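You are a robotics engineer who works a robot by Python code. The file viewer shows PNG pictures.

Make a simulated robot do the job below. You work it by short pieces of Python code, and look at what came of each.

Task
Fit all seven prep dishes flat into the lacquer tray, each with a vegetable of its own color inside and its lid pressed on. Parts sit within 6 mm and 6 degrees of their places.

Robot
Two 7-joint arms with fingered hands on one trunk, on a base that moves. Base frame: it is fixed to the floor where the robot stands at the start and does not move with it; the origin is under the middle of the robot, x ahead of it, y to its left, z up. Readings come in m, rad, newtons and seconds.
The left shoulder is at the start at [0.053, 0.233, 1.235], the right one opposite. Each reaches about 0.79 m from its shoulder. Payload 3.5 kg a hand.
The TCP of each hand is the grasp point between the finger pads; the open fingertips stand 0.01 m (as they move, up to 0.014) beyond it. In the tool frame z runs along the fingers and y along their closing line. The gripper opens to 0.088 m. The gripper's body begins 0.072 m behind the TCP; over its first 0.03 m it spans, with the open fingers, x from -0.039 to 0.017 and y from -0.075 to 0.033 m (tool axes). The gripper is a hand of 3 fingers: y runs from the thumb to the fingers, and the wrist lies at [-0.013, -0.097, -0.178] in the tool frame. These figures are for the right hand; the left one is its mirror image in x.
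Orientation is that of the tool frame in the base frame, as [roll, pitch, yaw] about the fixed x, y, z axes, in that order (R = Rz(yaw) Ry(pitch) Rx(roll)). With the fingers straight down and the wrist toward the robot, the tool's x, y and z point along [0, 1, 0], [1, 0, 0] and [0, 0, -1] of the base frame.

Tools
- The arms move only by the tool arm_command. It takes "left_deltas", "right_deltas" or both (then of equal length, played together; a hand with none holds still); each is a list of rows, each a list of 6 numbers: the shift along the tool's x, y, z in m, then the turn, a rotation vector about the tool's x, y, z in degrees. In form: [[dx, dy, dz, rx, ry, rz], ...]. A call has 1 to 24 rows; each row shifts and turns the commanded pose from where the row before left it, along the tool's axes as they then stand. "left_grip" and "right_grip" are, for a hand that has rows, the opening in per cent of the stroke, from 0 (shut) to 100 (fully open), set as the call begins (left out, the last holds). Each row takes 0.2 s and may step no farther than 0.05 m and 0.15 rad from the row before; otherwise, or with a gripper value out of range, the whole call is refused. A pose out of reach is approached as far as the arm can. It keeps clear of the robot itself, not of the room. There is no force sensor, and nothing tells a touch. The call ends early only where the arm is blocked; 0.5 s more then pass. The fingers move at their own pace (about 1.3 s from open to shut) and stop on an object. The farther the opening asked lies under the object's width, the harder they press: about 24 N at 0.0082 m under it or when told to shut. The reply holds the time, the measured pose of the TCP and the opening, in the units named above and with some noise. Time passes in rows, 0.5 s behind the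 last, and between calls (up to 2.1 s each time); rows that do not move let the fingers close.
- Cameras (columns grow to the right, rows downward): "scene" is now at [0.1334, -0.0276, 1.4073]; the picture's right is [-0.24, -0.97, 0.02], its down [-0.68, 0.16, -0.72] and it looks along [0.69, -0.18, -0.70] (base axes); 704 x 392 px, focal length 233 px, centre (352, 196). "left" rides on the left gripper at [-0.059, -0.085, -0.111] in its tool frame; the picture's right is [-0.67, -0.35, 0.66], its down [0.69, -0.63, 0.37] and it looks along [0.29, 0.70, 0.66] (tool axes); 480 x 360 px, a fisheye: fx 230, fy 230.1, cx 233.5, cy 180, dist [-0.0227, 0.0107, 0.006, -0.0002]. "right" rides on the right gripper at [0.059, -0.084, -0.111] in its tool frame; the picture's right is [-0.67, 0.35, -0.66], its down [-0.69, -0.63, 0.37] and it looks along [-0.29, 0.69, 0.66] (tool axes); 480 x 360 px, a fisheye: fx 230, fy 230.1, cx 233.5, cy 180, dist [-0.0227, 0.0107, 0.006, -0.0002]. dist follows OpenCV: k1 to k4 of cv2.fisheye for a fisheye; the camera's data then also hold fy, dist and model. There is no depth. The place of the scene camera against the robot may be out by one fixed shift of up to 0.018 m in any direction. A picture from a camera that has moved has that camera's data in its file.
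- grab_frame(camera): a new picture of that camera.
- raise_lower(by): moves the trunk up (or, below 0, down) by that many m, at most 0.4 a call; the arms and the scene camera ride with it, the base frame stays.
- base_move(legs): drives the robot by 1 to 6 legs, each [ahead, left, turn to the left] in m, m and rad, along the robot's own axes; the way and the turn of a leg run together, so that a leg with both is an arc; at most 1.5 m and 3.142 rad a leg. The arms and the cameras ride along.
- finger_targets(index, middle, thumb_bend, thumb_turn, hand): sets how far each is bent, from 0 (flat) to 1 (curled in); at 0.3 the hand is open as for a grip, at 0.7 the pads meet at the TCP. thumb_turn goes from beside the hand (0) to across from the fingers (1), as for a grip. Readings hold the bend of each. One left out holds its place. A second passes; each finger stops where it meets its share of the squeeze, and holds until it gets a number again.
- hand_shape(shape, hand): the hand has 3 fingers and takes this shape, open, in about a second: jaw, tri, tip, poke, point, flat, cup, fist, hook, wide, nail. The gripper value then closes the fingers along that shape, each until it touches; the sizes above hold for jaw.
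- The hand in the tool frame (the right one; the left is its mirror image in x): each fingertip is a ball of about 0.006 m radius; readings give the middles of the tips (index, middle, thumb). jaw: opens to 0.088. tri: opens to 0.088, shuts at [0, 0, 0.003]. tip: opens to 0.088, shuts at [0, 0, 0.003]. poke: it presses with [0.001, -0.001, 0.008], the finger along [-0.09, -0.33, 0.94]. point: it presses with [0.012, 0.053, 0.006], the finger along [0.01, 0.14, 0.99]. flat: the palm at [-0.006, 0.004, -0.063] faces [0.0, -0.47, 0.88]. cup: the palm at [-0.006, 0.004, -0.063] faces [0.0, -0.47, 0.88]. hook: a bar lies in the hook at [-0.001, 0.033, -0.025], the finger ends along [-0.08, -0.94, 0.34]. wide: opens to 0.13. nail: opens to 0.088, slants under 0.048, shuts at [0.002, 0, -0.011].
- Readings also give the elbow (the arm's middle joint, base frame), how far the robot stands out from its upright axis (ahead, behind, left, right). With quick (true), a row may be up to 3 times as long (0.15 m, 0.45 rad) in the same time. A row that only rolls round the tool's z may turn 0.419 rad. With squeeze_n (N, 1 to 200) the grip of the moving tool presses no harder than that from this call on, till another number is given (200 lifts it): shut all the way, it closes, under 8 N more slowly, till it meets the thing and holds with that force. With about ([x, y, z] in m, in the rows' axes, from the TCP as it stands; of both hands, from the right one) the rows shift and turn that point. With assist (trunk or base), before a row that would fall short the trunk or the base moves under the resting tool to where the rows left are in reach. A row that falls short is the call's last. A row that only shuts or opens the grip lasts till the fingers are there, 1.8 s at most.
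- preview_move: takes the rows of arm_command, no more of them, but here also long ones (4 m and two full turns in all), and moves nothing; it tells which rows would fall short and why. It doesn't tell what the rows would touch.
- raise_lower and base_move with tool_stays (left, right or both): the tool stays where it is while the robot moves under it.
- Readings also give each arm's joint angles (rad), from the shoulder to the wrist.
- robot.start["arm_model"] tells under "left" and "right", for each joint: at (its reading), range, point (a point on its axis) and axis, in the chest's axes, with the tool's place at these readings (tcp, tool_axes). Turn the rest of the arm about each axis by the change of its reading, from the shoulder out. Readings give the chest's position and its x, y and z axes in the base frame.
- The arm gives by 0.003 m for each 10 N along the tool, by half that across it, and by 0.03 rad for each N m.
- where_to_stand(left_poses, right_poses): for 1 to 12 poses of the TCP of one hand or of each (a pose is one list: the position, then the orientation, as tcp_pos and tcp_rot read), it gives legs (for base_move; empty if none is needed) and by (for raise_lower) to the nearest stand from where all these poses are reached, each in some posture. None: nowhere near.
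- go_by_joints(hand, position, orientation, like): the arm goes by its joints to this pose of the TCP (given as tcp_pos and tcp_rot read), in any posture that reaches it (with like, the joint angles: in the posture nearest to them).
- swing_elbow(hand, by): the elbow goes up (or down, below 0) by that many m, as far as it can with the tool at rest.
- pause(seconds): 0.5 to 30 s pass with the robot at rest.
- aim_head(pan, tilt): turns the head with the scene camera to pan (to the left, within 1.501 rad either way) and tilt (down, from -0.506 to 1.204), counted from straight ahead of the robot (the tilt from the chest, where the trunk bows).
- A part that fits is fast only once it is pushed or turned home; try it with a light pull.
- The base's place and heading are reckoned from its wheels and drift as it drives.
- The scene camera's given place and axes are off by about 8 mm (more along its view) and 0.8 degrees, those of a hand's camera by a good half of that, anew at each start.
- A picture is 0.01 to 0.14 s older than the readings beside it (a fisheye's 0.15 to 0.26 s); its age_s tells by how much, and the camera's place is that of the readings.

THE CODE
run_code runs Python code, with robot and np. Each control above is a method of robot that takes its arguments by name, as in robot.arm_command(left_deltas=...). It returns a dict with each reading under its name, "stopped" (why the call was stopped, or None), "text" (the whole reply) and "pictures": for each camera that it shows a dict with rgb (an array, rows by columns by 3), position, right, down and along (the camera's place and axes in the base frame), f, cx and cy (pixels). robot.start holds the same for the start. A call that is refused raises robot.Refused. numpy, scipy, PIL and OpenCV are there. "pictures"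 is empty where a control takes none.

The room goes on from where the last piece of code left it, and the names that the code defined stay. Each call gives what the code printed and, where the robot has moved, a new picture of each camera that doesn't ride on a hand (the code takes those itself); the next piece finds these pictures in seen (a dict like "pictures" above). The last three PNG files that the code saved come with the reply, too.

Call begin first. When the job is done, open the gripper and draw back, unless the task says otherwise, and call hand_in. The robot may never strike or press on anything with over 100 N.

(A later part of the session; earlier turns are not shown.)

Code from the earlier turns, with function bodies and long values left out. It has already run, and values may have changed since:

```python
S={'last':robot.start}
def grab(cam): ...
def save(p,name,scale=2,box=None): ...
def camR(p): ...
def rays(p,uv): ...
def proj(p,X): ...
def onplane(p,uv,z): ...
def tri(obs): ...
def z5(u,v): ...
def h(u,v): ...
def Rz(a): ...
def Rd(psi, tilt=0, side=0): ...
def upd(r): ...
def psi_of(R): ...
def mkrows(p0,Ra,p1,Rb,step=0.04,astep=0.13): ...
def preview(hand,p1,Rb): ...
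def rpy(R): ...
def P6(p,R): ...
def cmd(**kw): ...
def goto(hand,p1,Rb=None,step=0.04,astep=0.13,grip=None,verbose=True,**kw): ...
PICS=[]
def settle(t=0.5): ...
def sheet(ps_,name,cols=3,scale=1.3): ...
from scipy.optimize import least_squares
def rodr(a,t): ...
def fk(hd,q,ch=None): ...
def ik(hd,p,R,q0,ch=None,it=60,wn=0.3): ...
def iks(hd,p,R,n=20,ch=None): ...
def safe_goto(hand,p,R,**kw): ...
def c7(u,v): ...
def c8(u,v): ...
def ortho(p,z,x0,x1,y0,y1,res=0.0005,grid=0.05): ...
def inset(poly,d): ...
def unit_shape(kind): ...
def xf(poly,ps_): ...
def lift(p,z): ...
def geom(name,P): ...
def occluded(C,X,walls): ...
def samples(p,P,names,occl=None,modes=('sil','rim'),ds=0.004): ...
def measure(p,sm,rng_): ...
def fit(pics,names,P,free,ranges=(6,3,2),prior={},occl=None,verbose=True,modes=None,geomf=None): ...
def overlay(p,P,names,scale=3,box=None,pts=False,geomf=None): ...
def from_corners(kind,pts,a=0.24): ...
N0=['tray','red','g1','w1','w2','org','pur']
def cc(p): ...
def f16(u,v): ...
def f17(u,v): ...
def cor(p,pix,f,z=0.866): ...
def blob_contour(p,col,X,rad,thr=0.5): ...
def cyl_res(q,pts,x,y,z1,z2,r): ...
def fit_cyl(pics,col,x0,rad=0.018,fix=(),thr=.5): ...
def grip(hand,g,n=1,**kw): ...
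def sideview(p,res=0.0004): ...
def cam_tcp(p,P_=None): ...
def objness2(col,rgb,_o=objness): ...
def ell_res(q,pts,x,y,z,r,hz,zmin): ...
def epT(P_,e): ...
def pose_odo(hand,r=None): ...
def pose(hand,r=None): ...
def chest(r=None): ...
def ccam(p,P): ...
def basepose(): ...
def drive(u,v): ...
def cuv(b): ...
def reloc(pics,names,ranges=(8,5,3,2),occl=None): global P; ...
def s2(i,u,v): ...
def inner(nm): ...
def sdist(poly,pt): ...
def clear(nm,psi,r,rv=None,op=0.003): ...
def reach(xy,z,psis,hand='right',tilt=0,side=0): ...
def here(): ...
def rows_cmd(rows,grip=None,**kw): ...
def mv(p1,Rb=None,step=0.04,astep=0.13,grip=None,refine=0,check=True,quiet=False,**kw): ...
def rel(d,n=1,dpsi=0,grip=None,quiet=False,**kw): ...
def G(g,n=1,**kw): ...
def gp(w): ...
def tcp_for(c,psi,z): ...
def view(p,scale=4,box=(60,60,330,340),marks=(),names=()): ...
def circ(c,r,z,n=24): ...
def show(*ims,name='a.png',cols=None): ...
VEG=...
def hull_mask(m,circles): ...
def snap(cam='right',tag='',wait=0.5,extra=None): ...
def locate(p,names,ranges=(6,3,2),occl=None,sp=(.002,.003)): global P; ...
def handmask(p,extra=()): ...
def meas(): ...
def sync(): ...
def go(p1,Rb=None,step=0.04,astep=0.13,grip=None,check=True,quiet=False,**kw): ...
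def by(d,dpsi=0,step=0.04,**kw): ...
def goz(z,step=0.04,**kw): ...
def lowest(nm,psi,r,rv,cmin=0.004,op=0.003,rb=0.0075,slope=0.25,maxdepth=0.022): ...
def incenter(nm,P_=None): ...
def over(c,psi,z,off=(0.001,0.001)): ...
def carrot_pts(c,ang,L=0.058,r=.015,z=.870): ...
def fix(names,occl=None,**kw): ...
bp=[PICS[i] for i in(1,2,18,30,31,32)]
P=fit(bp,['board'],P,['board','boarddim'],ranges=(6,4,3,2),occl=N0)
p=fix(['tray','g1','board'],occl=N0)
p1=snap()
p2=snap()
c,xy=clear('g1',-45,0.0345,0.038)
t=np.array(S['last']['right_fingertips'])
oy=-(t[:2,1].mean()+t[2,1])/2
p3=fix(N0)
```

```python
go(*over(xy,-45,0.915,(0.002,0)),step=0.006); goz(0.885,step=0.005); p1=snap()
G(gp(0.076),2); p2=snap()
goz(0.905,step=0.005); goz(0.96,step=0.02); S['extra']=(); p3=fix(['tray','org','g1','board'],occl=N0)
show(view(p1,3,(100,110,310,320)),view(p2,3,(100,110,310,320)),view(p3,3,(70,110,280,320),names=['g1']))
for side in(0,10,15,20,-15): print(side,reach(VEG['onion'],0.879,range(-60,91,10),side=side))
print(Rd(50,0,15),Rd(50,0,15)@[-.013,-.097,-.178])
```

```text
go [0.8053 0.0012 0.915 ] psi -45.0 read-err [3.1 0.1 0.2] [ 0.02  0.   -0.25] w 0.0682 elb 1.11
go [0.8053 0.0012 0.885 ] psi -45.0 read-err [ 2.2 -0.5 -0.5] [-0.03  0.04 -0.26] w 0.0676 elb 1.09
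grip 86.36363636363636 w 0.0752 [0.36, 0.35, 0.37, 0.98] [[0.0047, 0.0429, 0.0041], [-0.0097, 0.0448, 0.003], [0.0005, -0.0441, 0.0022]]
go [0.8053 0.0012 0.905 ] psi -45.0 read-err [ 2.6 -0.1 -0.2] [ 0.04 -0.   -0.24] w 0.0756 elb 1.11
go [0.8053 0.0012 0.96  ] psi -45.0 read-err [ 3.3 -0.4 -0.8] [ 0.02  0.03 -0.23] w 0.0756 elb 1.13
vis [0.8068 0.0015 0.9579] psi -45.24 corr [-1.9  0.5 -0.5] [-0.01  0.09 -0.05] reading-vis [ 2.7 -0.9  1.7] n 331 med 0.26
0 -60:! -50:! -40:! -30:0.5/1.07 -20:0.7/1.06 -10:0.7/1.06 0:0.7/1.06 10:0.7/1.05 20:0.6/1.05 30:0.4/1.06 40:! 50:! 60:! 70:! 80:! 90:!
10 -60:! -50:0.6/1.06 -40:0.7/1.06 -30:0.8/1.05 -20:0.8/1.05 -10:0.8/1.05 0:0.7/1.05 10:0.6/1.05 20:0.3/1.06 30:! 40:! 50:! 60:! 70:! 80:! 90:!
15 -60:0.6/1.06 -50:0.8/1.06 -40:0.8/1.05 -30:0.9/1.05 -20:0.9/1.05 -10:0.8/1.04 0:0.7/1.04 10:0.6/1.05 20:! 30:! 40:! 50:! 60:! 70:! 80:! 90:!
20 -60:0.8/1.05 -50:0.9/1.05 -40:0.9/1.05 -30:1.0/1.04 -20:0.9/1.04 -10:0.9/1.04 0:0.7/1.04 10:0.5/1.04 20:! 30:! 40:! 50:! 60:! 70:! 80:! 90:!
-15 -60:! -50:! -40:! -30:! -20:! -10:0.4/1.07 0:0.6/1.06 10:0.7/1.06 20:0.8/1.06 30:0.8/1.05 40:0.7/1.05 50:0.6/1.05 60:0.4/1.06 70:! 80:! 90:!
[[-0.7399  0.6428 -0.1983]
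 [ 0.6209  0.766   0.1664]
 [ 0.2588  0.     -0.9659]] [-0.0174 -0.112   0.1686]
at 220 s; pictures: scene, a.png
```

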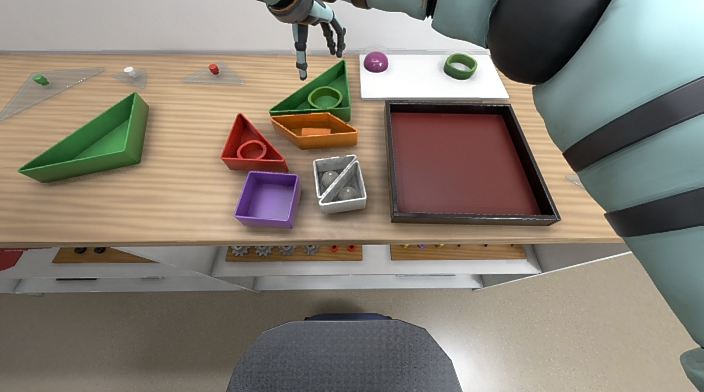

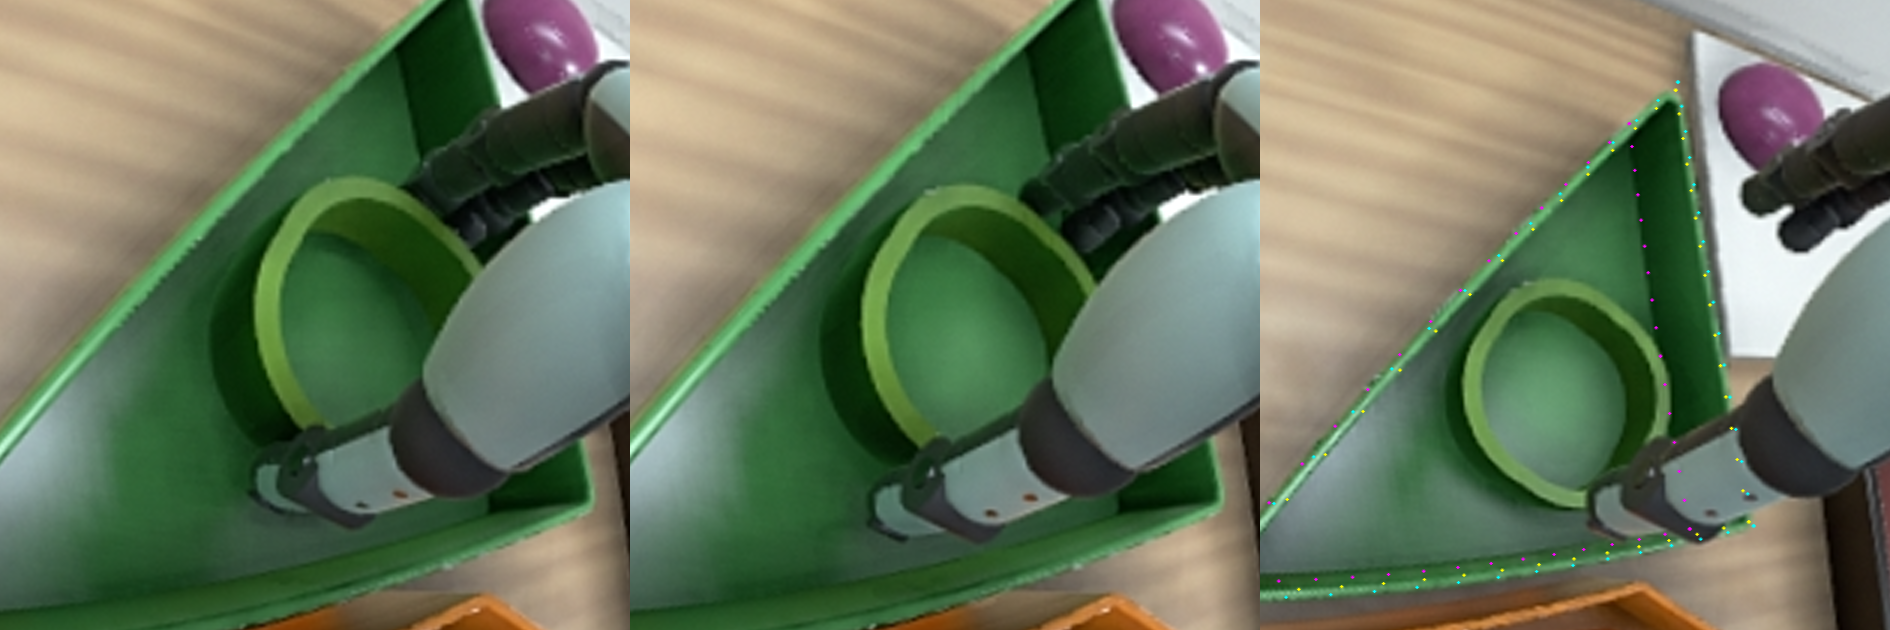

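```python
vp=[p for p in PICS if p['cam']=='right' and p['id']>=29 and 'im%d'%p['id'] in P]+[PICS[i] for i in(1,2,9,12,14)]
ob=[(cc(p),blob_contour(p,'onion',np.array([.922,-.134,.880]),0.04)) for p in vp if cc(p)['position'][0]>0.6 or p['id']<20]; ob=[o for o in ob if o[1] is not None]
s=least_squares(lambda v:np.concatenate([ell_res(q,pts,*v,0.868) for q,pts in ob]),[.922,-.134,.872,.028,.024],loss='cauchy',f_scale=.0007,x_scale=1e-3); print('onion',s.x,len(ob),np.median(abs(s.fun)))
VEG['onion']=tuple(s.x[:2])
R=Rd(-50,0,10); t0=np.r_[VEG['onion'],0.880]+R@[0.0015,0.001,0]
go(t0+[-.03,0,0.075],R,grip=gp(0.070))
go(t0+[0,0,0.05],R); p1=fix(['board','g1'],occl=N0)
go(t0+[0,0,0.03],R,step=.01); p=fix(['board','g1'],occl=N0)
print(S['last']['right_fingertips'])
show(view(p1,3,(30,30,330,330),names=['board'],marks=[circ(VEG['onion'],s.x[3],s.x[2])]),view(p,3,(30,30,330,330),names=['board'],marks=[circ(VEG['onion'],s.x[3],s.x[2])]))
```

```text
onion [ 0.9213 -0.1342  0.8749  0.029   0.0208] 9 0.0005369078939015948
go [ 0.8931 -0.134   0.9553] psi -50.0 read-err [1.6 0.3 3.1] [ 0.22  0.23 -0.07] w 0.0677 elb 1.11
go [ 0.9231 -0.134   0.9303] psi -50.0 read-err [-1.1 -0.7 -0.7] [ 0.08  0.11 -0.14] w 0.0676 elb 1.10
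vis [ 0.9203 -0.1336  0.9302] psi -50.07 corr [-1.7  1.2 -0.3] [ 0.03 -0.03  0.12] reading-vis [ 2.3 -1.5 -0.1] n 83 med 0.21
go [ 0.9231 -0.134   0.9103] psi -50.0 read-err [ 4.5 -0.6 -0.7] [-0.05 -0.2  -0.07] w 0.0676 elb 1.09
vis [ 0.9248 -0.1338  0.9099] psi -50.05 corr [-2.4  1.   0.4] [ 0.   -0.01  0.07] reading-vis [ 3.2 -0.8 -0.5] n 67 med 0.19
[[0.0053, 0.0409, 0.003], [-0.0093, 0.041, 0.0034], [-0.0005, -0.0424, 0.0022]]
at 225 s; pictures: scene, a.png
```

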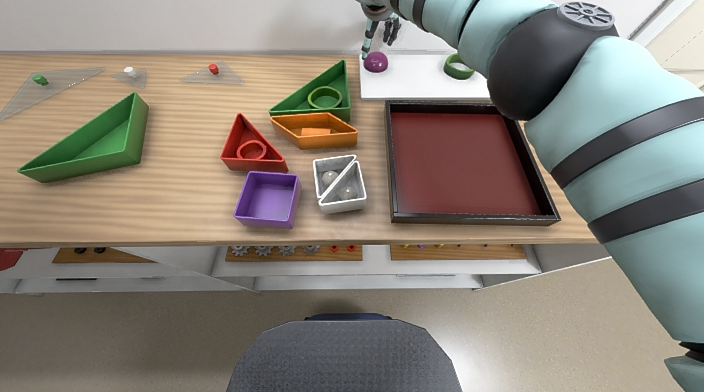

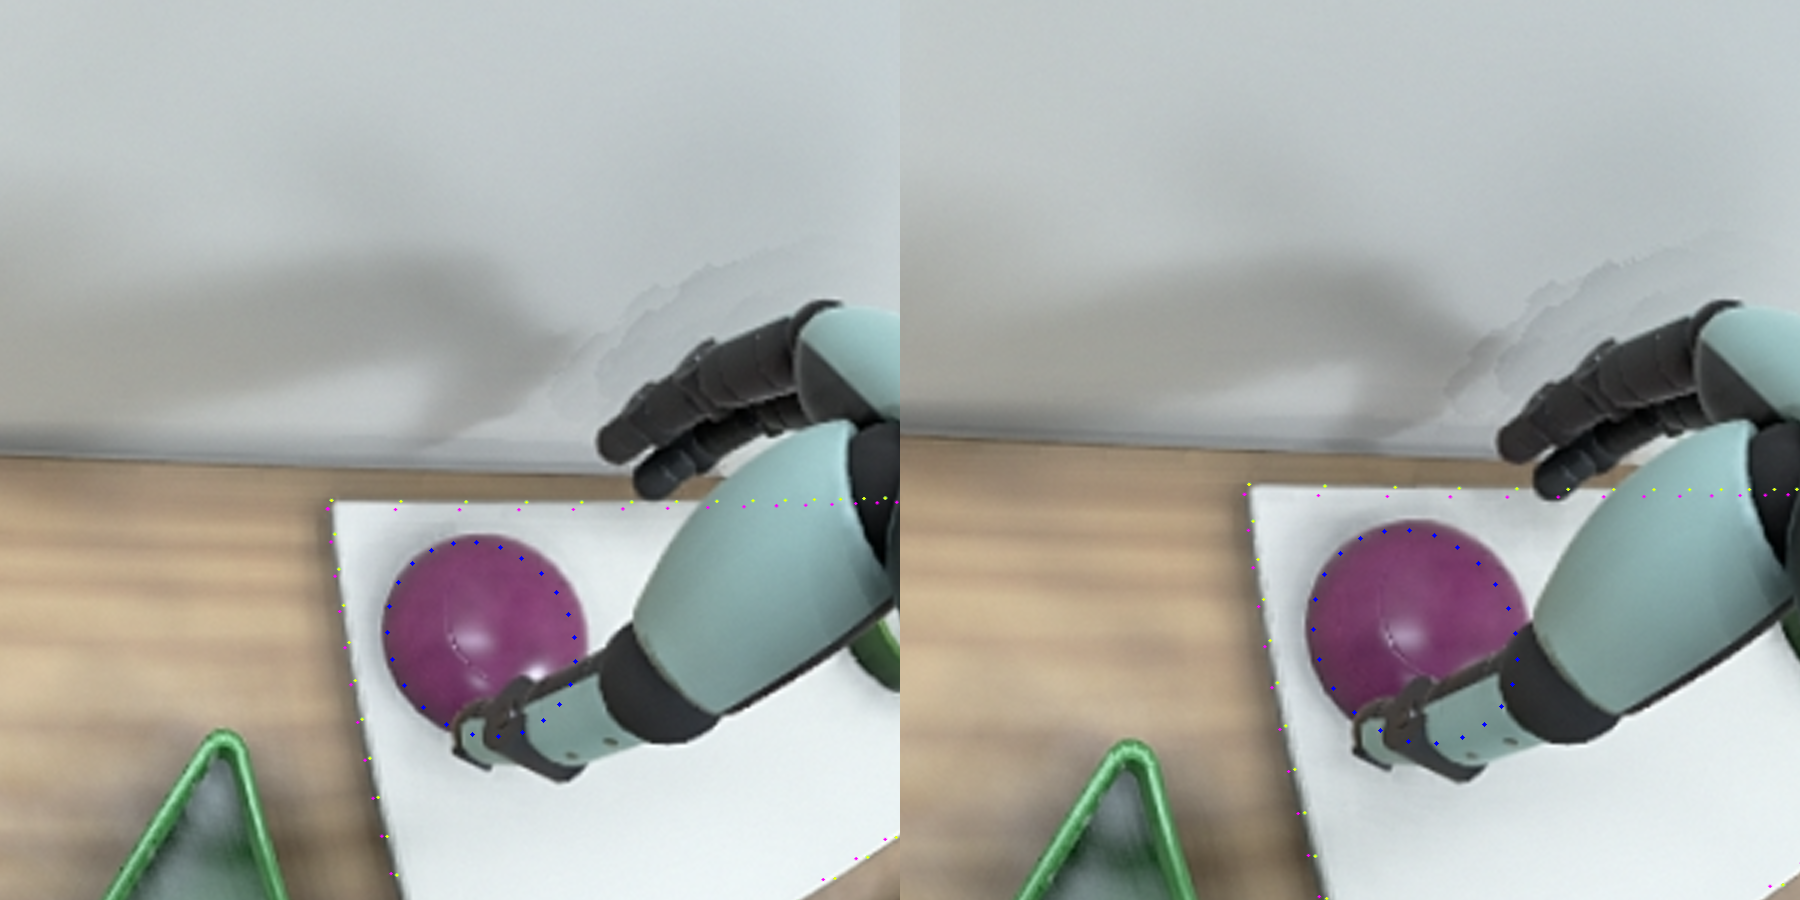

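```python
go(t0+[0,0,-0.0005],R,step=.008)
G(0,1,squeeze_n=6); G(0,3)
S['extra']=[([-.001,-.001,.0],.033)]
p1=snap(); by([0,0,0.008],step=.004); settle(1); p2=snap(); print(S['last']['right_gripper_width'])
show(view(p1,4,(110,110,330,330)),view(p2,4,(110,110,330,330)))
```

```text
go [ 0.9231 -0.134   0.8798] psi -50.0 read-err [ 1.2 -1.1  0.6] [-0.23 -0.3   0.38] w 0.0678 elb 1.07
grip 0 w 0.0536 [0.46, 0.43, 0.47, 0.99] [[0.0046, 0.0322, 0.0037], [-0.0081, 0.036, 0.003], [-0.0004, -0.0335, 0.0022]]
grip 0 w 0.0531 [0.47, 0.44, 0.47, 0.99] [[0.0046, 0.0322, 0.0037], [-0.0088, 0.0347, 0.0029], [0.0006, -0.0322, 0.0037]]
go [ 0.9231 -0.134   0.8878] psi -50.0 read-err [ 1.5 -2.  -0.8] [-0.09 -0.16  0.42] w 0.0528 elb 1.08
0.0521
at 231 s; pictures: scene, a.png
```

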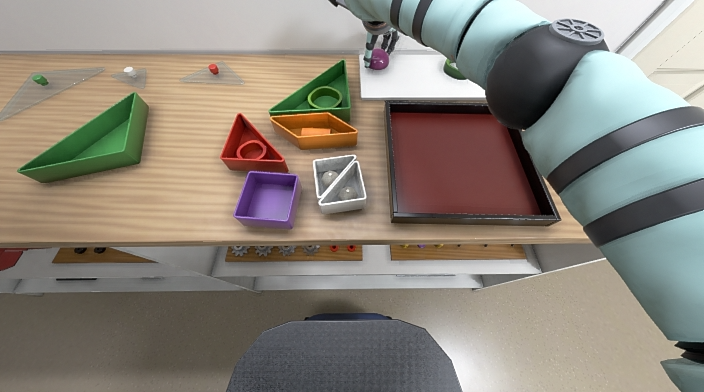

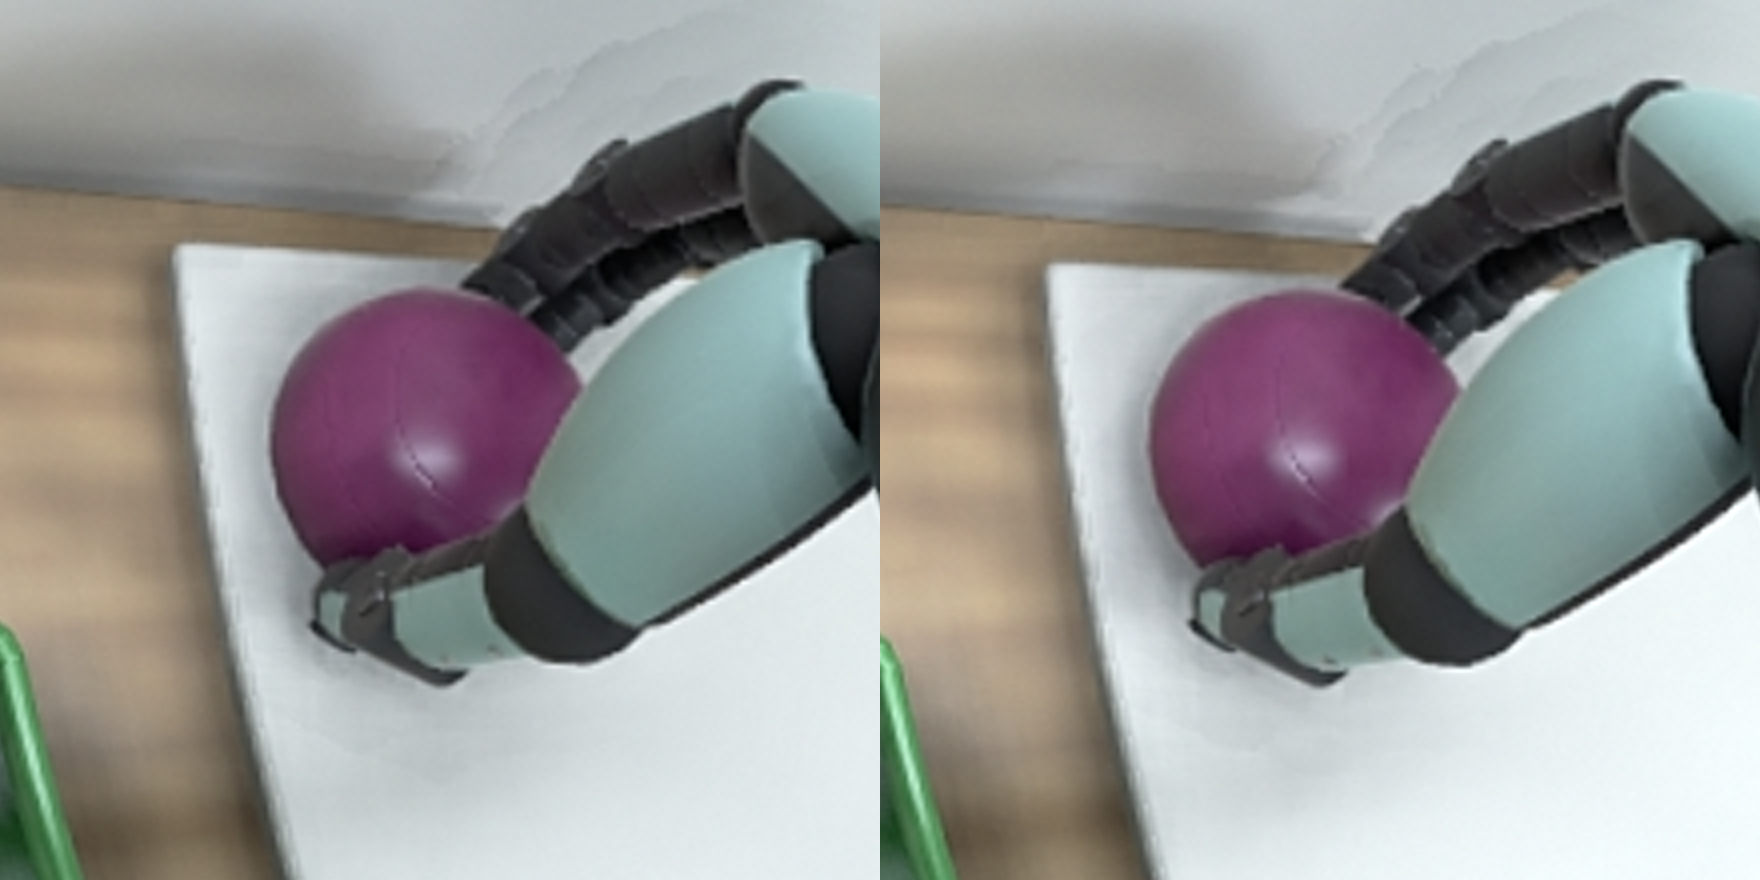

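```python
by([-0.01,0,0.04],step=.015)
go([0.80,-0.13,0.935],Rd(-15,0,8)); print(S['last']['right_gripper_width'])
R=Rd(31.5,0,4); yv=Rd(31.5)[:,1]; c=P['pur'][:2]-0.0025*yv[:2]; t1=np.r_[c,0.935]+R@[0.002,0,0]
go(t1,R); go(t1+[0,0,-0.015],R); p=fix(N0)
print(S['last']['right_fingertips'])
show(view(p,4,(80,80,330,330),names=['pur'],marks=[circ(c,.029,.92-.005)]))
```

```text
go [ 0.9131 -0.134   0.9278] psi -50.0 read-err [ 0.9 -1.9 -0.7] [-0.1  -0.13  0.39] w 0.0521 elb 1.10
go [ 0.8   -0.13   0.935] psi -15.0 read-err [ 0.8 -3.1 -2.5] [-0.1   0.43  0.11] w 0.052 elb 1.10
0.052
go [0.5783 0.112  0.9351] psi 31.5 read-err [ 1.3 -3.4  2.4] [ 0.11  0.13 -0.05] w 0.0524 elb 1.12
go [0.5783 0.112  0.9201] psi 31.5 read-err [ 2.3 -1.5  1.1] [-0.09 -0.28 -0.  ] w 0.0533 elb 1.10
vis [0.5785 0.1105 0.9208] psi 31.55 corr [-2.  -0.4 -1. ] [-0.01 -0.01 -0.  ] reading-vis [ 1.8 -0.2  0.4] n 286 med 0.29
[[0.0049, 0.0307, 0.0032], [-0.0093, 0.034, 0.0034], [0.0, -0.0325, 0.0028]]
at 238 s; pictures: scene, a.png
```

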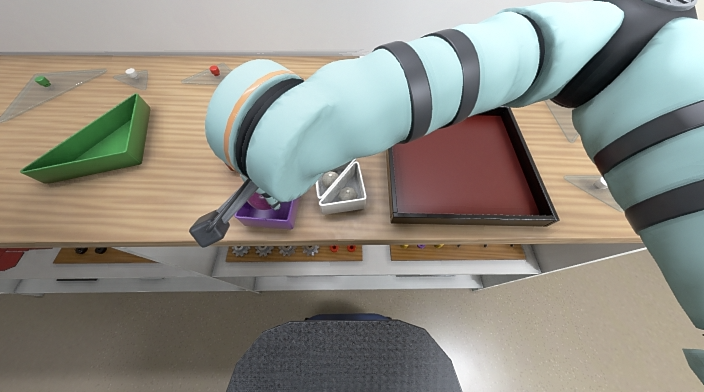

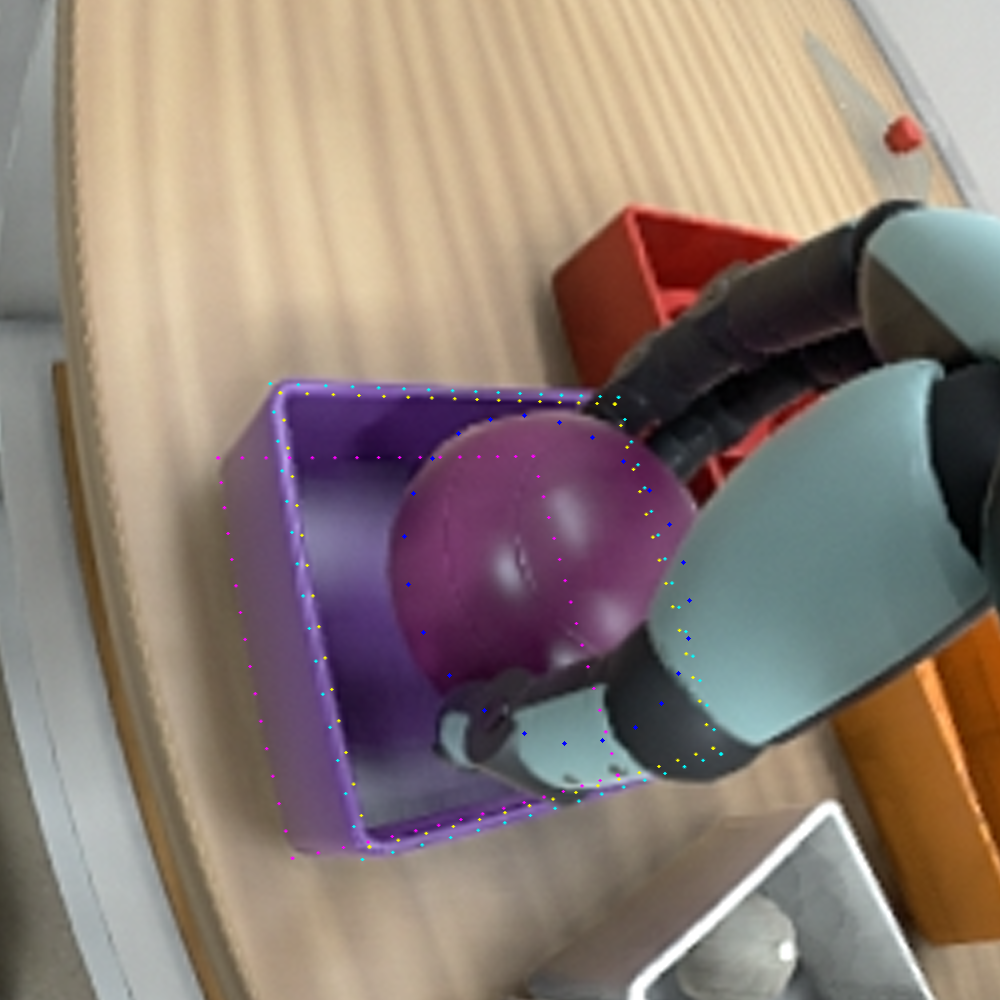

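```python
t1=np.r_[c,0.91]+R@[0.0008,-0.0005,0]
go(t1,R,step=.006); goz(0.885,step=0.005); p1=snap()
G(gp(0.060),2); p2=snap()
goz(0.905,step=0.005); goz(0.96,step=0.02); S['extra']=(); p3=fix(['red','org','g1','w1','w2'],occl=N0)
show(view(p1,3,(100,110,310,320)),view(p2,3,(100,110,310,320)),view(p3,3,(70,130,280,340),names=['pur']))
```

```text
go [0.5785 0.1107 0.9101] psi 31.5 read-err [0.5 1.9 0.4] [-0.07  0.35 -0.04] w 0.0536 elb 1.10
go [0.5785 0.1107 0.885 ] psi 31.5 read-err [ 1.4  1.2 -0.9] [-0.01  0.28 -0.01] w 0.0539 elb 1.08
grip 68.18181818181819 w 0.0601 [0.44, 0.42, 0.42, 0.99] [[0.0047, 0.0345, 0.0029], [-0.009, 0.0355, 0.003], [-0.0004, -0.0351, 0.0031]]
go [0.5785 0.1107 0.905 ] psi 31.5 read-err [ 1.3  1.8 -0.8] [-0.05  0.24 -0.02] w 0.0622 elb 1.09
go [0.5785 0.1107 0.96  ] psi 31.5 read-err [ 0.1  0.5 -2.1] [-0.07  0.29 -0.09] w 0.0623 elb 1.13
vis [0.5771 0.1121 0.9574] psi 31.53 corr [-1.4 -0.  -0.3] [0.01 0.04 0.04] reading-vis [ 1.3 -1.5  0.3] n 255 med 0.22
at 245 s; pictures: scene, a.png
```

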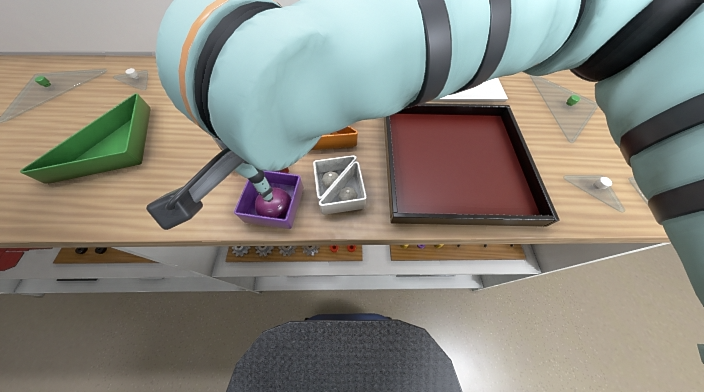

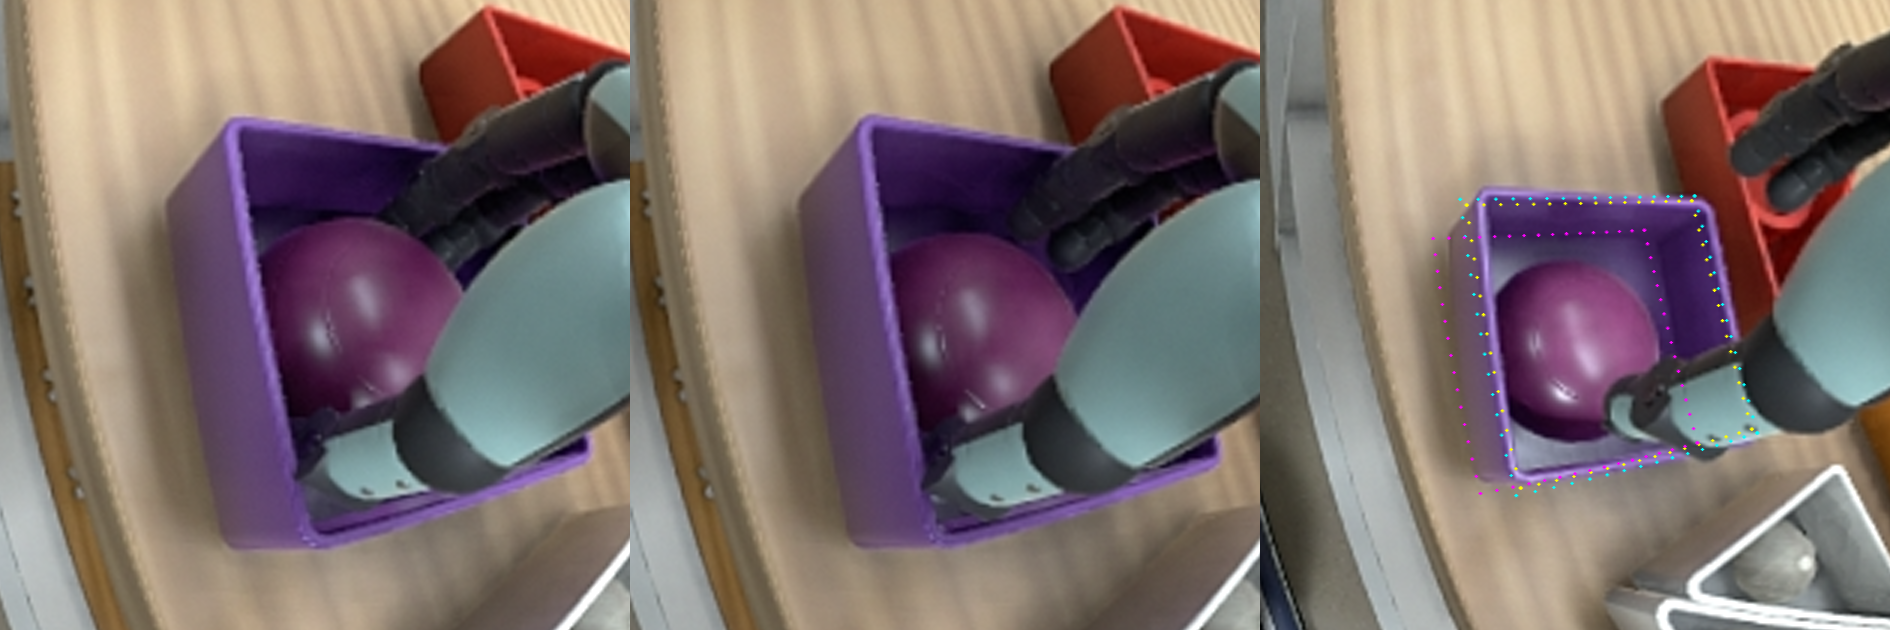

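```python
def refit(pics,names,free,occl=None,ranges=(6,4,3,2),sp=(.0015,.003),verbose=False):
    global P
    ks=['im%d'%p['id'] for p in pics]; old={k:P[k].copy() for k in free}
    P=fit(pics,names,P,list(free)+ks,ranges=ranges,occl=occl,verbose=verbose,prior={k:(np.zeros(6),np.array([sp[0]]*3+[sp[1]]*3)) for k in ks})
    for k in free:
        d=P[k]-old[k]; print(k,P[k],'moved',(d[:2]*1000).round(1),'%.1f deg'%np.degrees(d[2]) if len(d)>2 else '','sd',(S['sd'][k]*1000).round(1))
    print('n',[len(r) for r in S['rr']],'med',[round(float(np.median(abs(r))),2) for r in S['rr']])
go([0.66,0.0,1.0],Rd(20,-10)); pa=snap()
go([0.62,-0.08,1.0],Rd(45,-10)); pb=snap()
refit([p3,pa,pb],N0,['pur','org','red','w1','w2','g1'],occl=N0)
LAY={'L1':('L',[(.5,.5),(0,0),(1,0)]),'L2':('L',[(.5,.5),(1,0),(1,1)]),'M':('M',[(0,1),(0,.5),(.5,1)]),'P':('P',[(.25,.25),(.25,.75),(0,.5),(0,0)]),
     'S1':('S',[(.5,.5),(.25,.75),(.25,.25)]),'Q':('Q',[(.5,.5),(.75,.75),(.5,1),(.25,.75)]),'S2':('S',[(.75,.75),(1,1),(.5,1)])}
def slot(s,k=0,A=0.241):
    kind,pts=LAY[s]; W=xf((np.array(pts,float)-.5)*A,P['tray']+[0,0,k*np.pi/2]); ps_=from_corners(kind,W)
    assert abs(xf(unit_shape(kind)*A,ps_)-W).max()<1e-6,s
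    return ps_
for k in(0,1): print(k,{s:np.round([*slot(s,k)[:2],np.degrees(slot(s,k)[2])],3).tolist() for s in LAY})
print(reach(P['lid_pur'][:2],0.878,range(-60,101,15))); print(reach(P['pur'][:2],0.91,range(-60,121,15)))
for s in LAY: print(s,reach(slot(s)[:2],0.92,range(-60,136,15)))
show(overlay(pb,P,N0,3))
```

```text
go [0.66 0.   1.  ] psi 20.0 read-err [ 0.9 -0.9  0. ] [-0.05  0.01  0.28] w 0.0623 elb 1.17
go [ 0.62 -0.08  1.  ] psi 45.0 read-err [1.1 1.6 1.7] [ 0.16 -0.59  0.1 ] w 0.0623 elb 1.13
pur [ 0.5847  0.1113 -0.3035] moved [ 3.2 -0.3] -3.9 deg sd [0.6 0.4 5.3]
org [ 0.7196  0.0301 -1.6191] moved [0.  0.5] -0.1 deg sd [0.5 0.5 3.7]
red [ 0.7035  0.1441 -1.7854] moved [ 9.5 -2.8] -0.6 deg sd [ 0.8  0.6 13. ]
w1 [ 0.6117  0.0095 -3.1255] moved [0.4 0.1] -0.2 deg sd [0.5 0.4 4.8]
w2 [ 0.5781 -0.0129  0.0097] moved [ 0.1 -0. ] -0.1 deg sd [0.5 0.3 4.5]
g1 [ 0.8111  0.0042 -0.0745] moved [-0.2 -0.1] 0.0 deg sd [0.6 0.7 6.2]
n [334, 586, 528] med [0.18, 0.17, 0.19]
0 {'L1': [0.609, -0.304, -144.965], 'L2': [0.702, -0.239, -54.965], 'M': [0.557, -0.132, -99.965], 'P': [0.528, -0.239, 80.035], 'S1': [0.583, -0.218, 125.035], 'Q': [0.633, -0.166, 35.035], 'S2': [0.699, -0.137, 35.035]}
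1 {'L1': [0.702, -0.239, -54.965], 'L2': [0.636, -0.146, 35.035], 'M': [0.529, -0.29, -9.965], 'P': [0.637, -0.319, 170.035], 'S1': [0.616, -0.265, -144.965], 'Q': [0.563, -0.215, 125.035], 'S2': [0.534, -0.148, 125.035]}
-60:2.1/1.21 -45:2.1/1.22 -30:2.0/1.22 -15:1.9/1.21 0:1.8/1.18 15:1.7/1.17 30:! 45:! 60:! 75:! 90:!
-60:! -45:! -30:! -15:1.9/1.23 0:2.0/1.17 15:2.0/1.13 30:2.1/1.10 45:2.1/1.07 60:2.0/1.05 75:1.9/1.03 90:1.8/1.02 105:1.7/1.02 120:1.6/1.02
L1 -60:2.3/1.17 -45:2.4/1.14 -30:2.4/1.13 -15:2.4/1.13 0:2.3/1.13 15:2.3/1.13 30:2.2/1.13 45:2.1/1.11 60:1.9/1.08 75:1.8/1.05 90:1.7/1.04 105:! 120:! 135:!
L2 -60:1.9/1.19 -45:2.0/1.14 -30:2.1/1.11 -15:2.1/1.10 0:2.1/1.08 15:2.0/1.07 30:1.9/1.06 45:1.8/1.05 60:1.7/1.04 75:1.6/1.03 90:1.4/1.02 105:1.3/1.03 120:! 135:!
M -60:! -45:! -30:! -15:! 0:! 15:! 30:! 45:! 60:2.4/1.05 75:2.3/1.04 90:2.2/1.03 105:2.1/1.03 120:2.0/1.03 135:1.9/1.05
P -60:! -45:! -30:! -15:! 0:! 15:! 30:! 45:! 60:2.4/1.14 75:2.3/1.09 90:2.2/1.06 105:2.1/1.05 120:! 135:!
S1 -60:! -45:! -30:! -15:! 0:! 15:! 30:2.4/1.10 45:2.3/1.09 60:2.2/1.07 75:2.1/1.05 90:2.0/1.04 105:1.9/1.04 120:! 135:!
Q -60:! -45:! -30:2.3/1.16 -15:2.3/1.12 0:2.4/1.10 15:2.3/1.08 30:2.3/1.07 45:2.2/1.05 60:2.1/1.04 75:2.0/1.03 90:1.9/1.03 105:1.8/1.02 120:1.7/1.03 135:!
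S2 -60:! -45:1.9/1.20 -30:2.0/1.14 -15:2.1/1.11 0:2.1/1.09 15:2.1/1.07 30:2.0/1.05 45:1.9/1.04 60:1.8/1.03 75:1.7/1.02 90:1.6/1.02 105:1.4/1.02 120:1.3/1.03 135:!
at 249 s; pictures: scene, a.png
```

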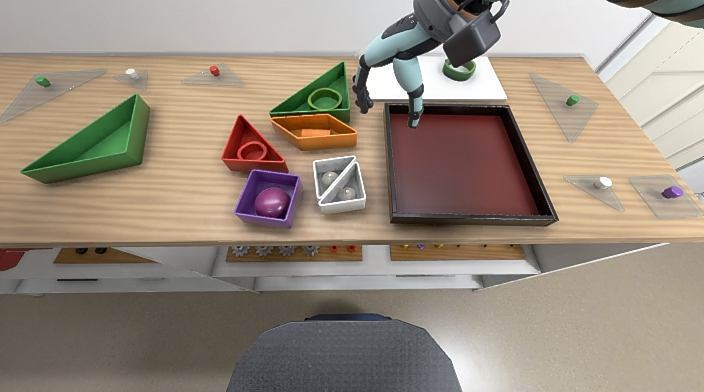

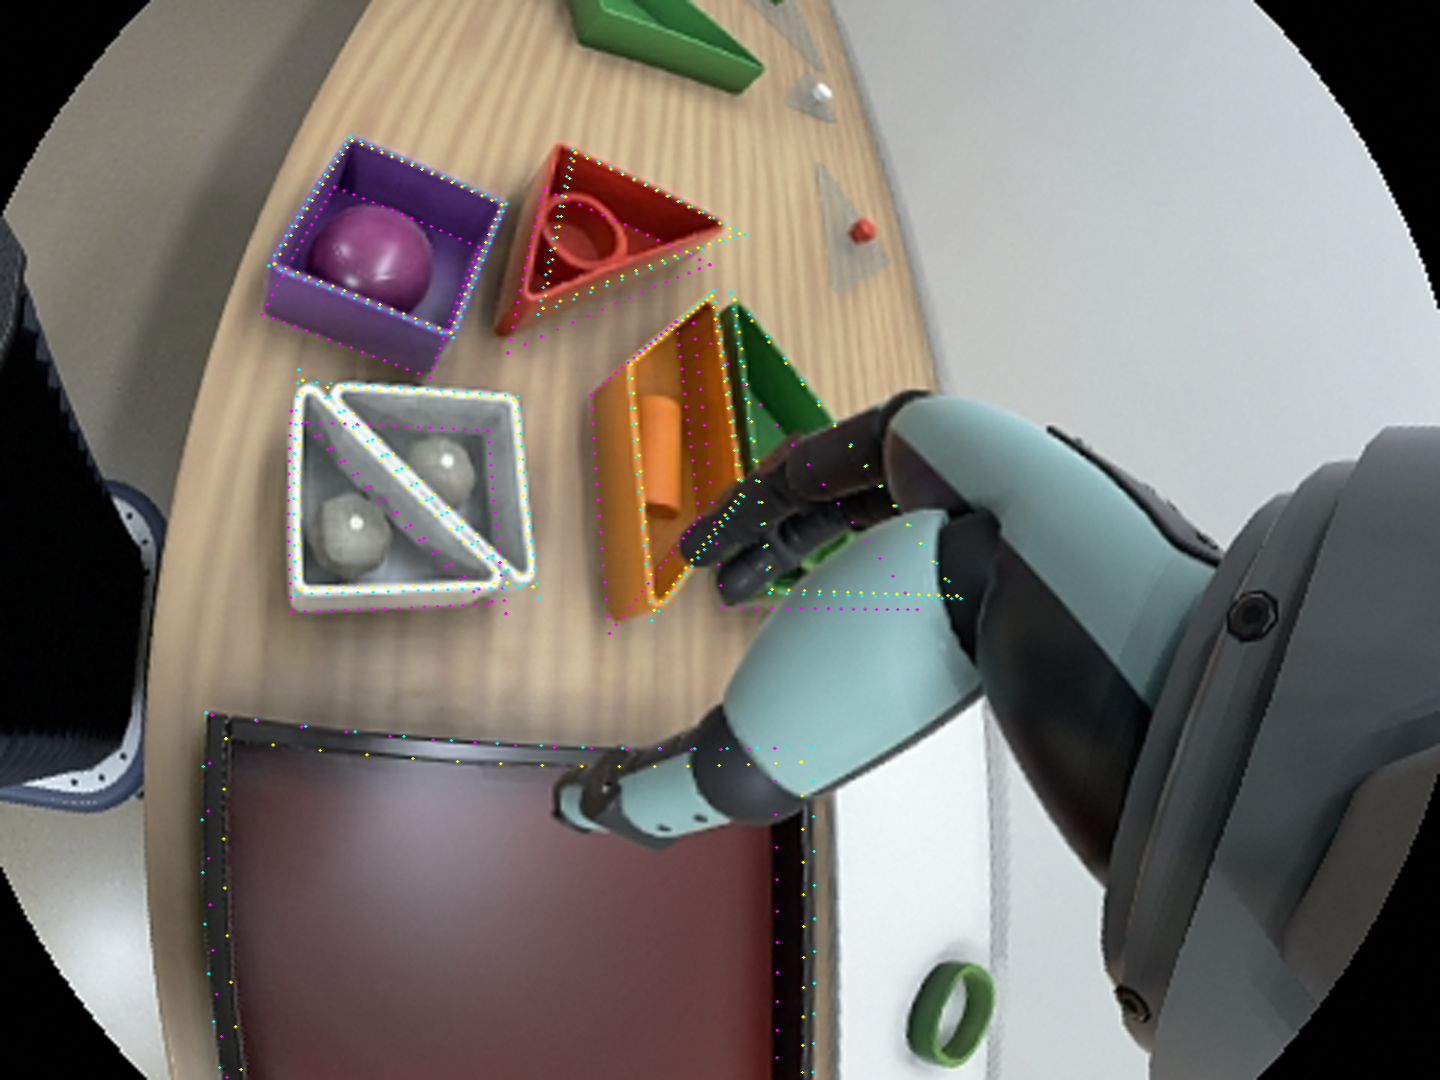

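```python
def refit(pics,names,free,occl=None,ranges=(4,3,2.5,2),sp=(.0015,.003),verbose=False,modes=('sil','rim')):
    global P
    ks=['im%d'%p['id'] for p in pics]; old={k:P[k].copy() for k in free}
    pr_={k:(np.zeros(6),np.array([sp[0]]*3+[sp[1]]*3)) for k in ks}
    for k in free: pr_[k]=(None,np.array([.004,.004,.06])) if len(P[k])==3 else (None,.004)
    P=fit(pics,names,P,list(free)+ks,ranges=ranges,occl=occl,verbose=verbose,prior=pr_,modes=modes)
    for k in free:
        d=P[k]-old[k]; print(k,P[k],'moved',(d[:2]*1000).round(1),'%.1f deg'%np.degrees(d[2]) if len(d)>2 else '','sd',(S['sd'][k]*1000).round(1))
    print('n',[len(r) for r in S['rr']],'med',[round(float(np.median(abs(r))),2) for r in S['rr']])
P['red']=np.array([0.6939,0.1469,-1.7756])
refit([p3,pa,pb],N0,['pur','red'],occl=N0)
show(overlay(pa,P,N0,4,(20,20,300,300),pts=True))
r=upd(robot.raise_lower(by=0.09)); sync(); print(r['chest position'],r['left_tcp_pos'],r['left_joint angles'])
print(reach(P['lid_pur'][:2],0.878,range(-60,101,15))); print(reach(P['pur'][:2],0.91,range(-60,121,15)))
print('lw',reach(P['lid_w1'][:2],0.878,range(-60,101,15))); print('w2',reach(P['w2'][:2],0.91,range(-60,121,15)));print('w1',reach(P['w1'][:2],0.91,range(-60,121,15)))
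print('lg',reach(P['lid_g1'][:2],0.878,range(-60,101,15))); print('g1',reach(P['g1'][:2],0.91,range(-60,121,15)))
for s in LAY: print(s,reach(slot(s)[:2],0.92,range(-60,136,15)))
```

```text
pur [ 0.5847  0.1113 -0.3047] moved [0. 0.] -0.1 deg sd [0.2 0.2 5.1]
red [ 0.6942  0.1466 -1.7784] moved [ 0.3 -0.3] -0.2 deg sd [0.2 0.3 4.2]
n [356, 667, 601] med [0.17, 0.17, 0.19]
[0.1979, 0.0467, 1.1767] [0.6828, 0.4586, 1.1876] [1.026, 2.112, -0.721, 1.799, 2.304, -1.253, 0.527]
-60:1.9/1.24 -45:1.9/1.25 -30:1.8/1.25 -15:1.8/1.25 0:1.6/1.24 15:! 30:! 45:1.2/1.15 60:1.0/1.12 75:0.9/1.10 90:0.8/1.10
-60:! -45:! -30:! -15:1.7/1.19 0:1.8/1.15 15:1.9/1.13 30:1.9/1.12 45:1.9/1.11 60:1.8/1.10 75:1.8/1.09 90:1.6/1.09 105:1.5/1.08 120:1.4/1.08
lw -60:2.1/1.21 -45:2.1/1.22 -30:2.1/1.23 -15:2.1/1.24 0:2.0/1.24 15:1.9/1.23 30:1.8/1.21 45:1.6/1.18 60:1.5/1.15 75:1.4/1.12 90:1.3/1.11
w2 -60:! -45:! -30:! -15:2.1/1.15 0:2.2/1.13 15:2.2/1.12 30:2.2/1.11 45:2.2/1.10 60:2.1/1.10 75:2.0/1.09 90:1.9/1.08 105:1.8/1.08 120:1.6/1.08
w1 -60:! -45:! -30:! -15:2.0/1.15 0:2.0/1.14 15:2.0/1.13 30:2.0/1.11 45:2.0/1.11 60:1.9/1.10 75:1.8/1.09 90:1.7/1.08 105:1.6/1.08 120:1.4/1.08
lg -60:1.1/1.14 -45:1.1/1.14 -30:1.1/1.13 -15:1.0/1.13 0:0.9/1.11 15:0.6/1.10 30:! 45:! 60:! 75:! 90:!
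g1 -60:! -45:0.5/1.14 -30:0.8/1.14 -15:1.0/1.14 0:1.1/1.13 15:1.1/1.12 30:1.0/1.11 45:0.9/1.11 60:0.7/1.11 75:! 90:! 105:! 120:!
L1 -60:2.1/1.19 -45:2.2/1.18 -30:2.2/1.18 -15:2.2/1.18 0:2.2/1.18 15:2.1/1.18 30:2.0/1.18 45:1.9/1.16 60:1.8/1.14 75:1.7/1.12 90:1.5/1.11 105:1.4/1.10 120:1.3/1.11 135:!
L2 -60:1.7/1.19 -45:1.8/1.17 -30:1.8/1.16 -15:1.9/1.15 0:1.9/1.15 15:1.8/1.14 30:1.7/1.13 45:1.6/1.12 60:1.5/1.11 75:1.3/1.10 90:1.2/1.09 105:1.0/1.09 120:0.8/1.10 135:0.6/1.12
M -60:! -45:! -30:! -15:2.4/1.15 0:! 15:! 30:2.4/1.13 45:2.3/1.13 60:2.2/1.12 75:2.1/1.12 90:2.0/1.11 105:1.9/1.10 120:1.8/1.09 135:1.7/1.10
P -60:! -45:! -30:! -15:! 0:! 15:! 30:2.4/1.19 45:2.3/1.19 60:2.2/1.18 75:2.1/1.16 90:2.0/1.14 105:1.9/1.12 120:1.8/1.12 135:1.8/1.12
S1 -60:! -45:2.3/1.19 -30:2.3/1.17 -15:2.3/1.16 0:2.3/1.16 15:2.3/1.16 30:2.2/1.16 45:2.1/1.15 60:2.0/1.14 75:1.9/1.13 90:1.8/1.11 105:1.7/1.10 120:1.6/1.10 135:1.6/1.11
Q -60:! -45:2.0/1.20 -30:2.1/1.16 -15:2.2/1.15 0:2.2/1.15 15:2.1/1.14 30:2.1/1.14 45:2.0/1.13 60:1.9/1.12 75:1.8/1.11 90:1.6/1.10 105:1.5/1.09 120:1.4/1.09 135:1.3/1.10
S2 -60:! -45:1.7/1.18 -30:1.8/1.16 -15:1.9/1.15 0:1.9/1.14 15:1.9/1.13 30:1.8/1.12 45:1.7/1.11 60:1.6/1.10 75:1.5/1.09 90:1.3/1.09 105:1.1/1.09 120:1.0/1.09 135:0.8/1.10
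at 250 s; pictures: scene, a.png
```

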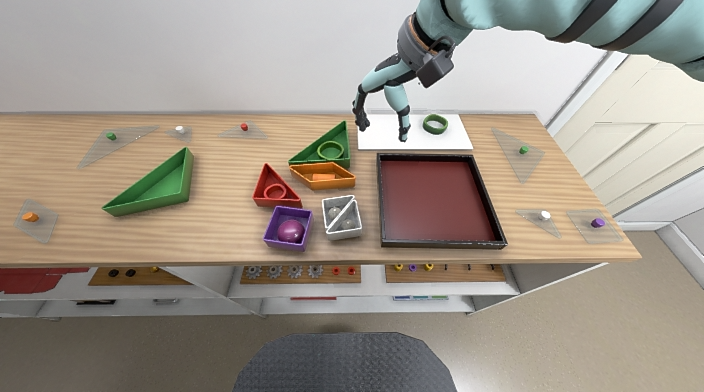

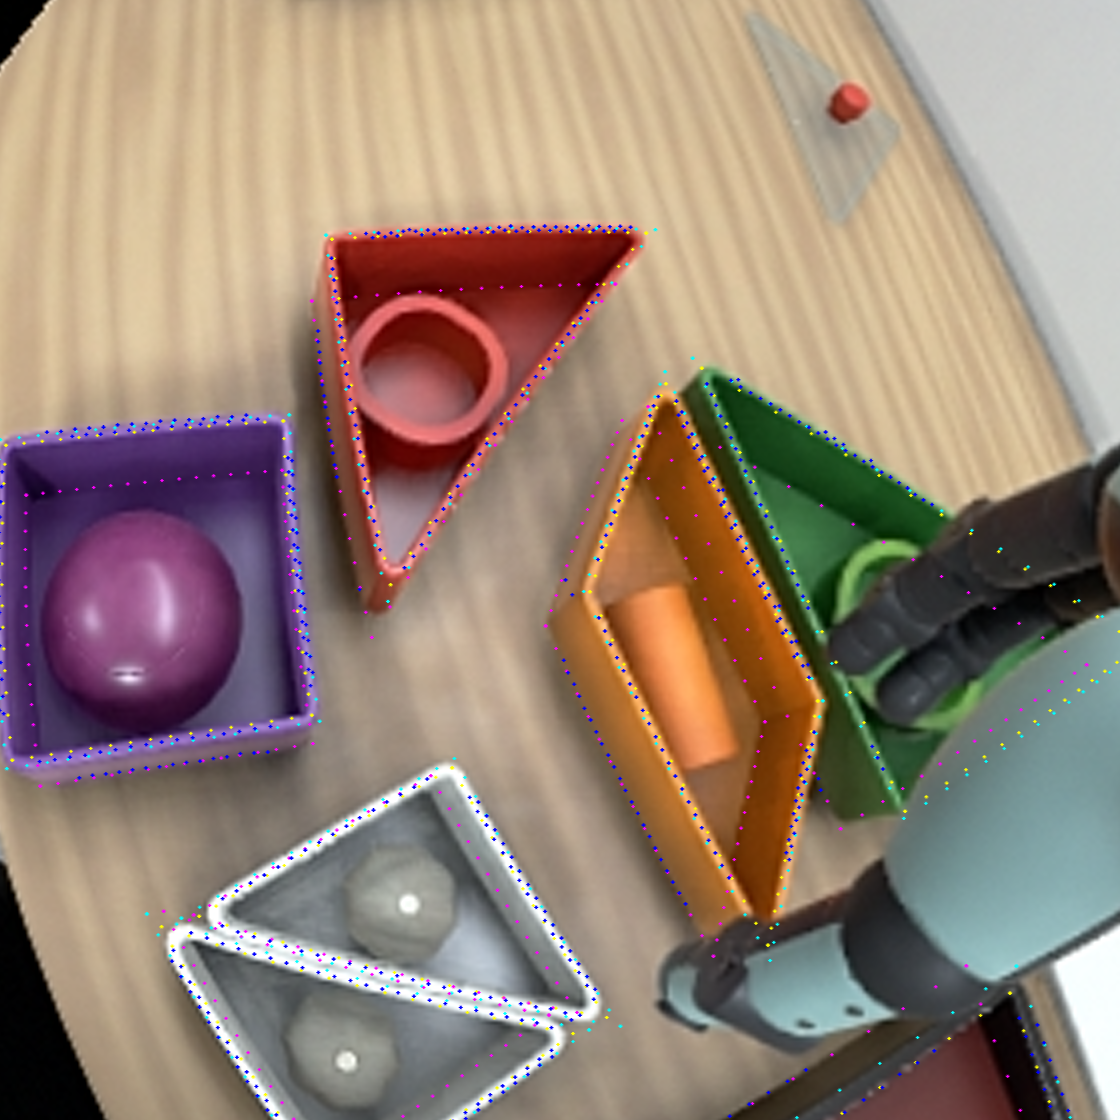

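```python
def knob(nm): return incenter(nm)
go([0.56,-0.42,1.0],Rd(-10),grip=gp(0.036))
go(*over(knob('lid_pur'),-25,0.95,(0.0012,0)))
go(*over(knob('lid_pur'),-25,0.915,(0.0012,0)))
S['extra']=()
p1=fix(['lid_pur','lid_w1','lid_g1','tray'],occl=['tray'])
go(*over(knob('lid_pur'),-25,0.897,(0.0012,0)),step=0.01)
p=fix(['lid_pur','lid_w1','lid_g1','tray'],occl=['tray'])
def kn(nm,z=0.883): return circ(knob(nm),.009,z,16)
show(view(p1,3,(30,30,330,340),names=['lid_pur','lid_w1'],marks=[kn('lid_pur')]),view(p,3,(30,30,330,340),names=['lid_pur','lid_w1'],marks=[kn('lid_pur')]))
print(S['last']['right_fingertips'])
```

```text
go [ 0.56 -0.42  1.  ] psi -10.0 read-err [-2.   1.1 -0.9] [ 0.15 -0.28  0.09] w 0.0361 elb 1.28
go [ 0.4942 -0.5643  0.95  ] psi -25.0 read-err [-4.5  0.8 -1.9] [ 0.06 -0.02 -0.35] w 0.0361 elb 1.29
go [ 0.4942 -0.5643  0.915 ] psi -25.0 read-err [-1.8  0.  -0. ] [ 0.08 -0.06 -0.26] w 0.0361 elb 1.28
vis [ 0.4926 -0.5638  0.9154] psi -25.20 corr [0.6 0.7 1.2] [ 0.03  0.01 -0.  ] reading-vis [ 1.  -0.7 -0.5] n 240 med 0.11
go [ 0.4942 -0.5643  0.897 ] psi -25.0 read-err [ 2.8 -0.8  0.3] [ 0.18 -0.12  0.34] w 0.0361 elb 1.26
vis [ 0.4959 -0.5646  0.8973] psi -24.72 corr [-0.7 -0.3 -1.4] [-0.    0.03 -0.02] reading-vis [ 1.4 -1.5 -0.8] n 229 med 0.15
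[[0.0049, 0.024, 0.0045], [-0.0089, 0.024, 0.0034], [0.0002, -0.0248, 0.0022]]
at 258 s; pictures: scene, a.png
```

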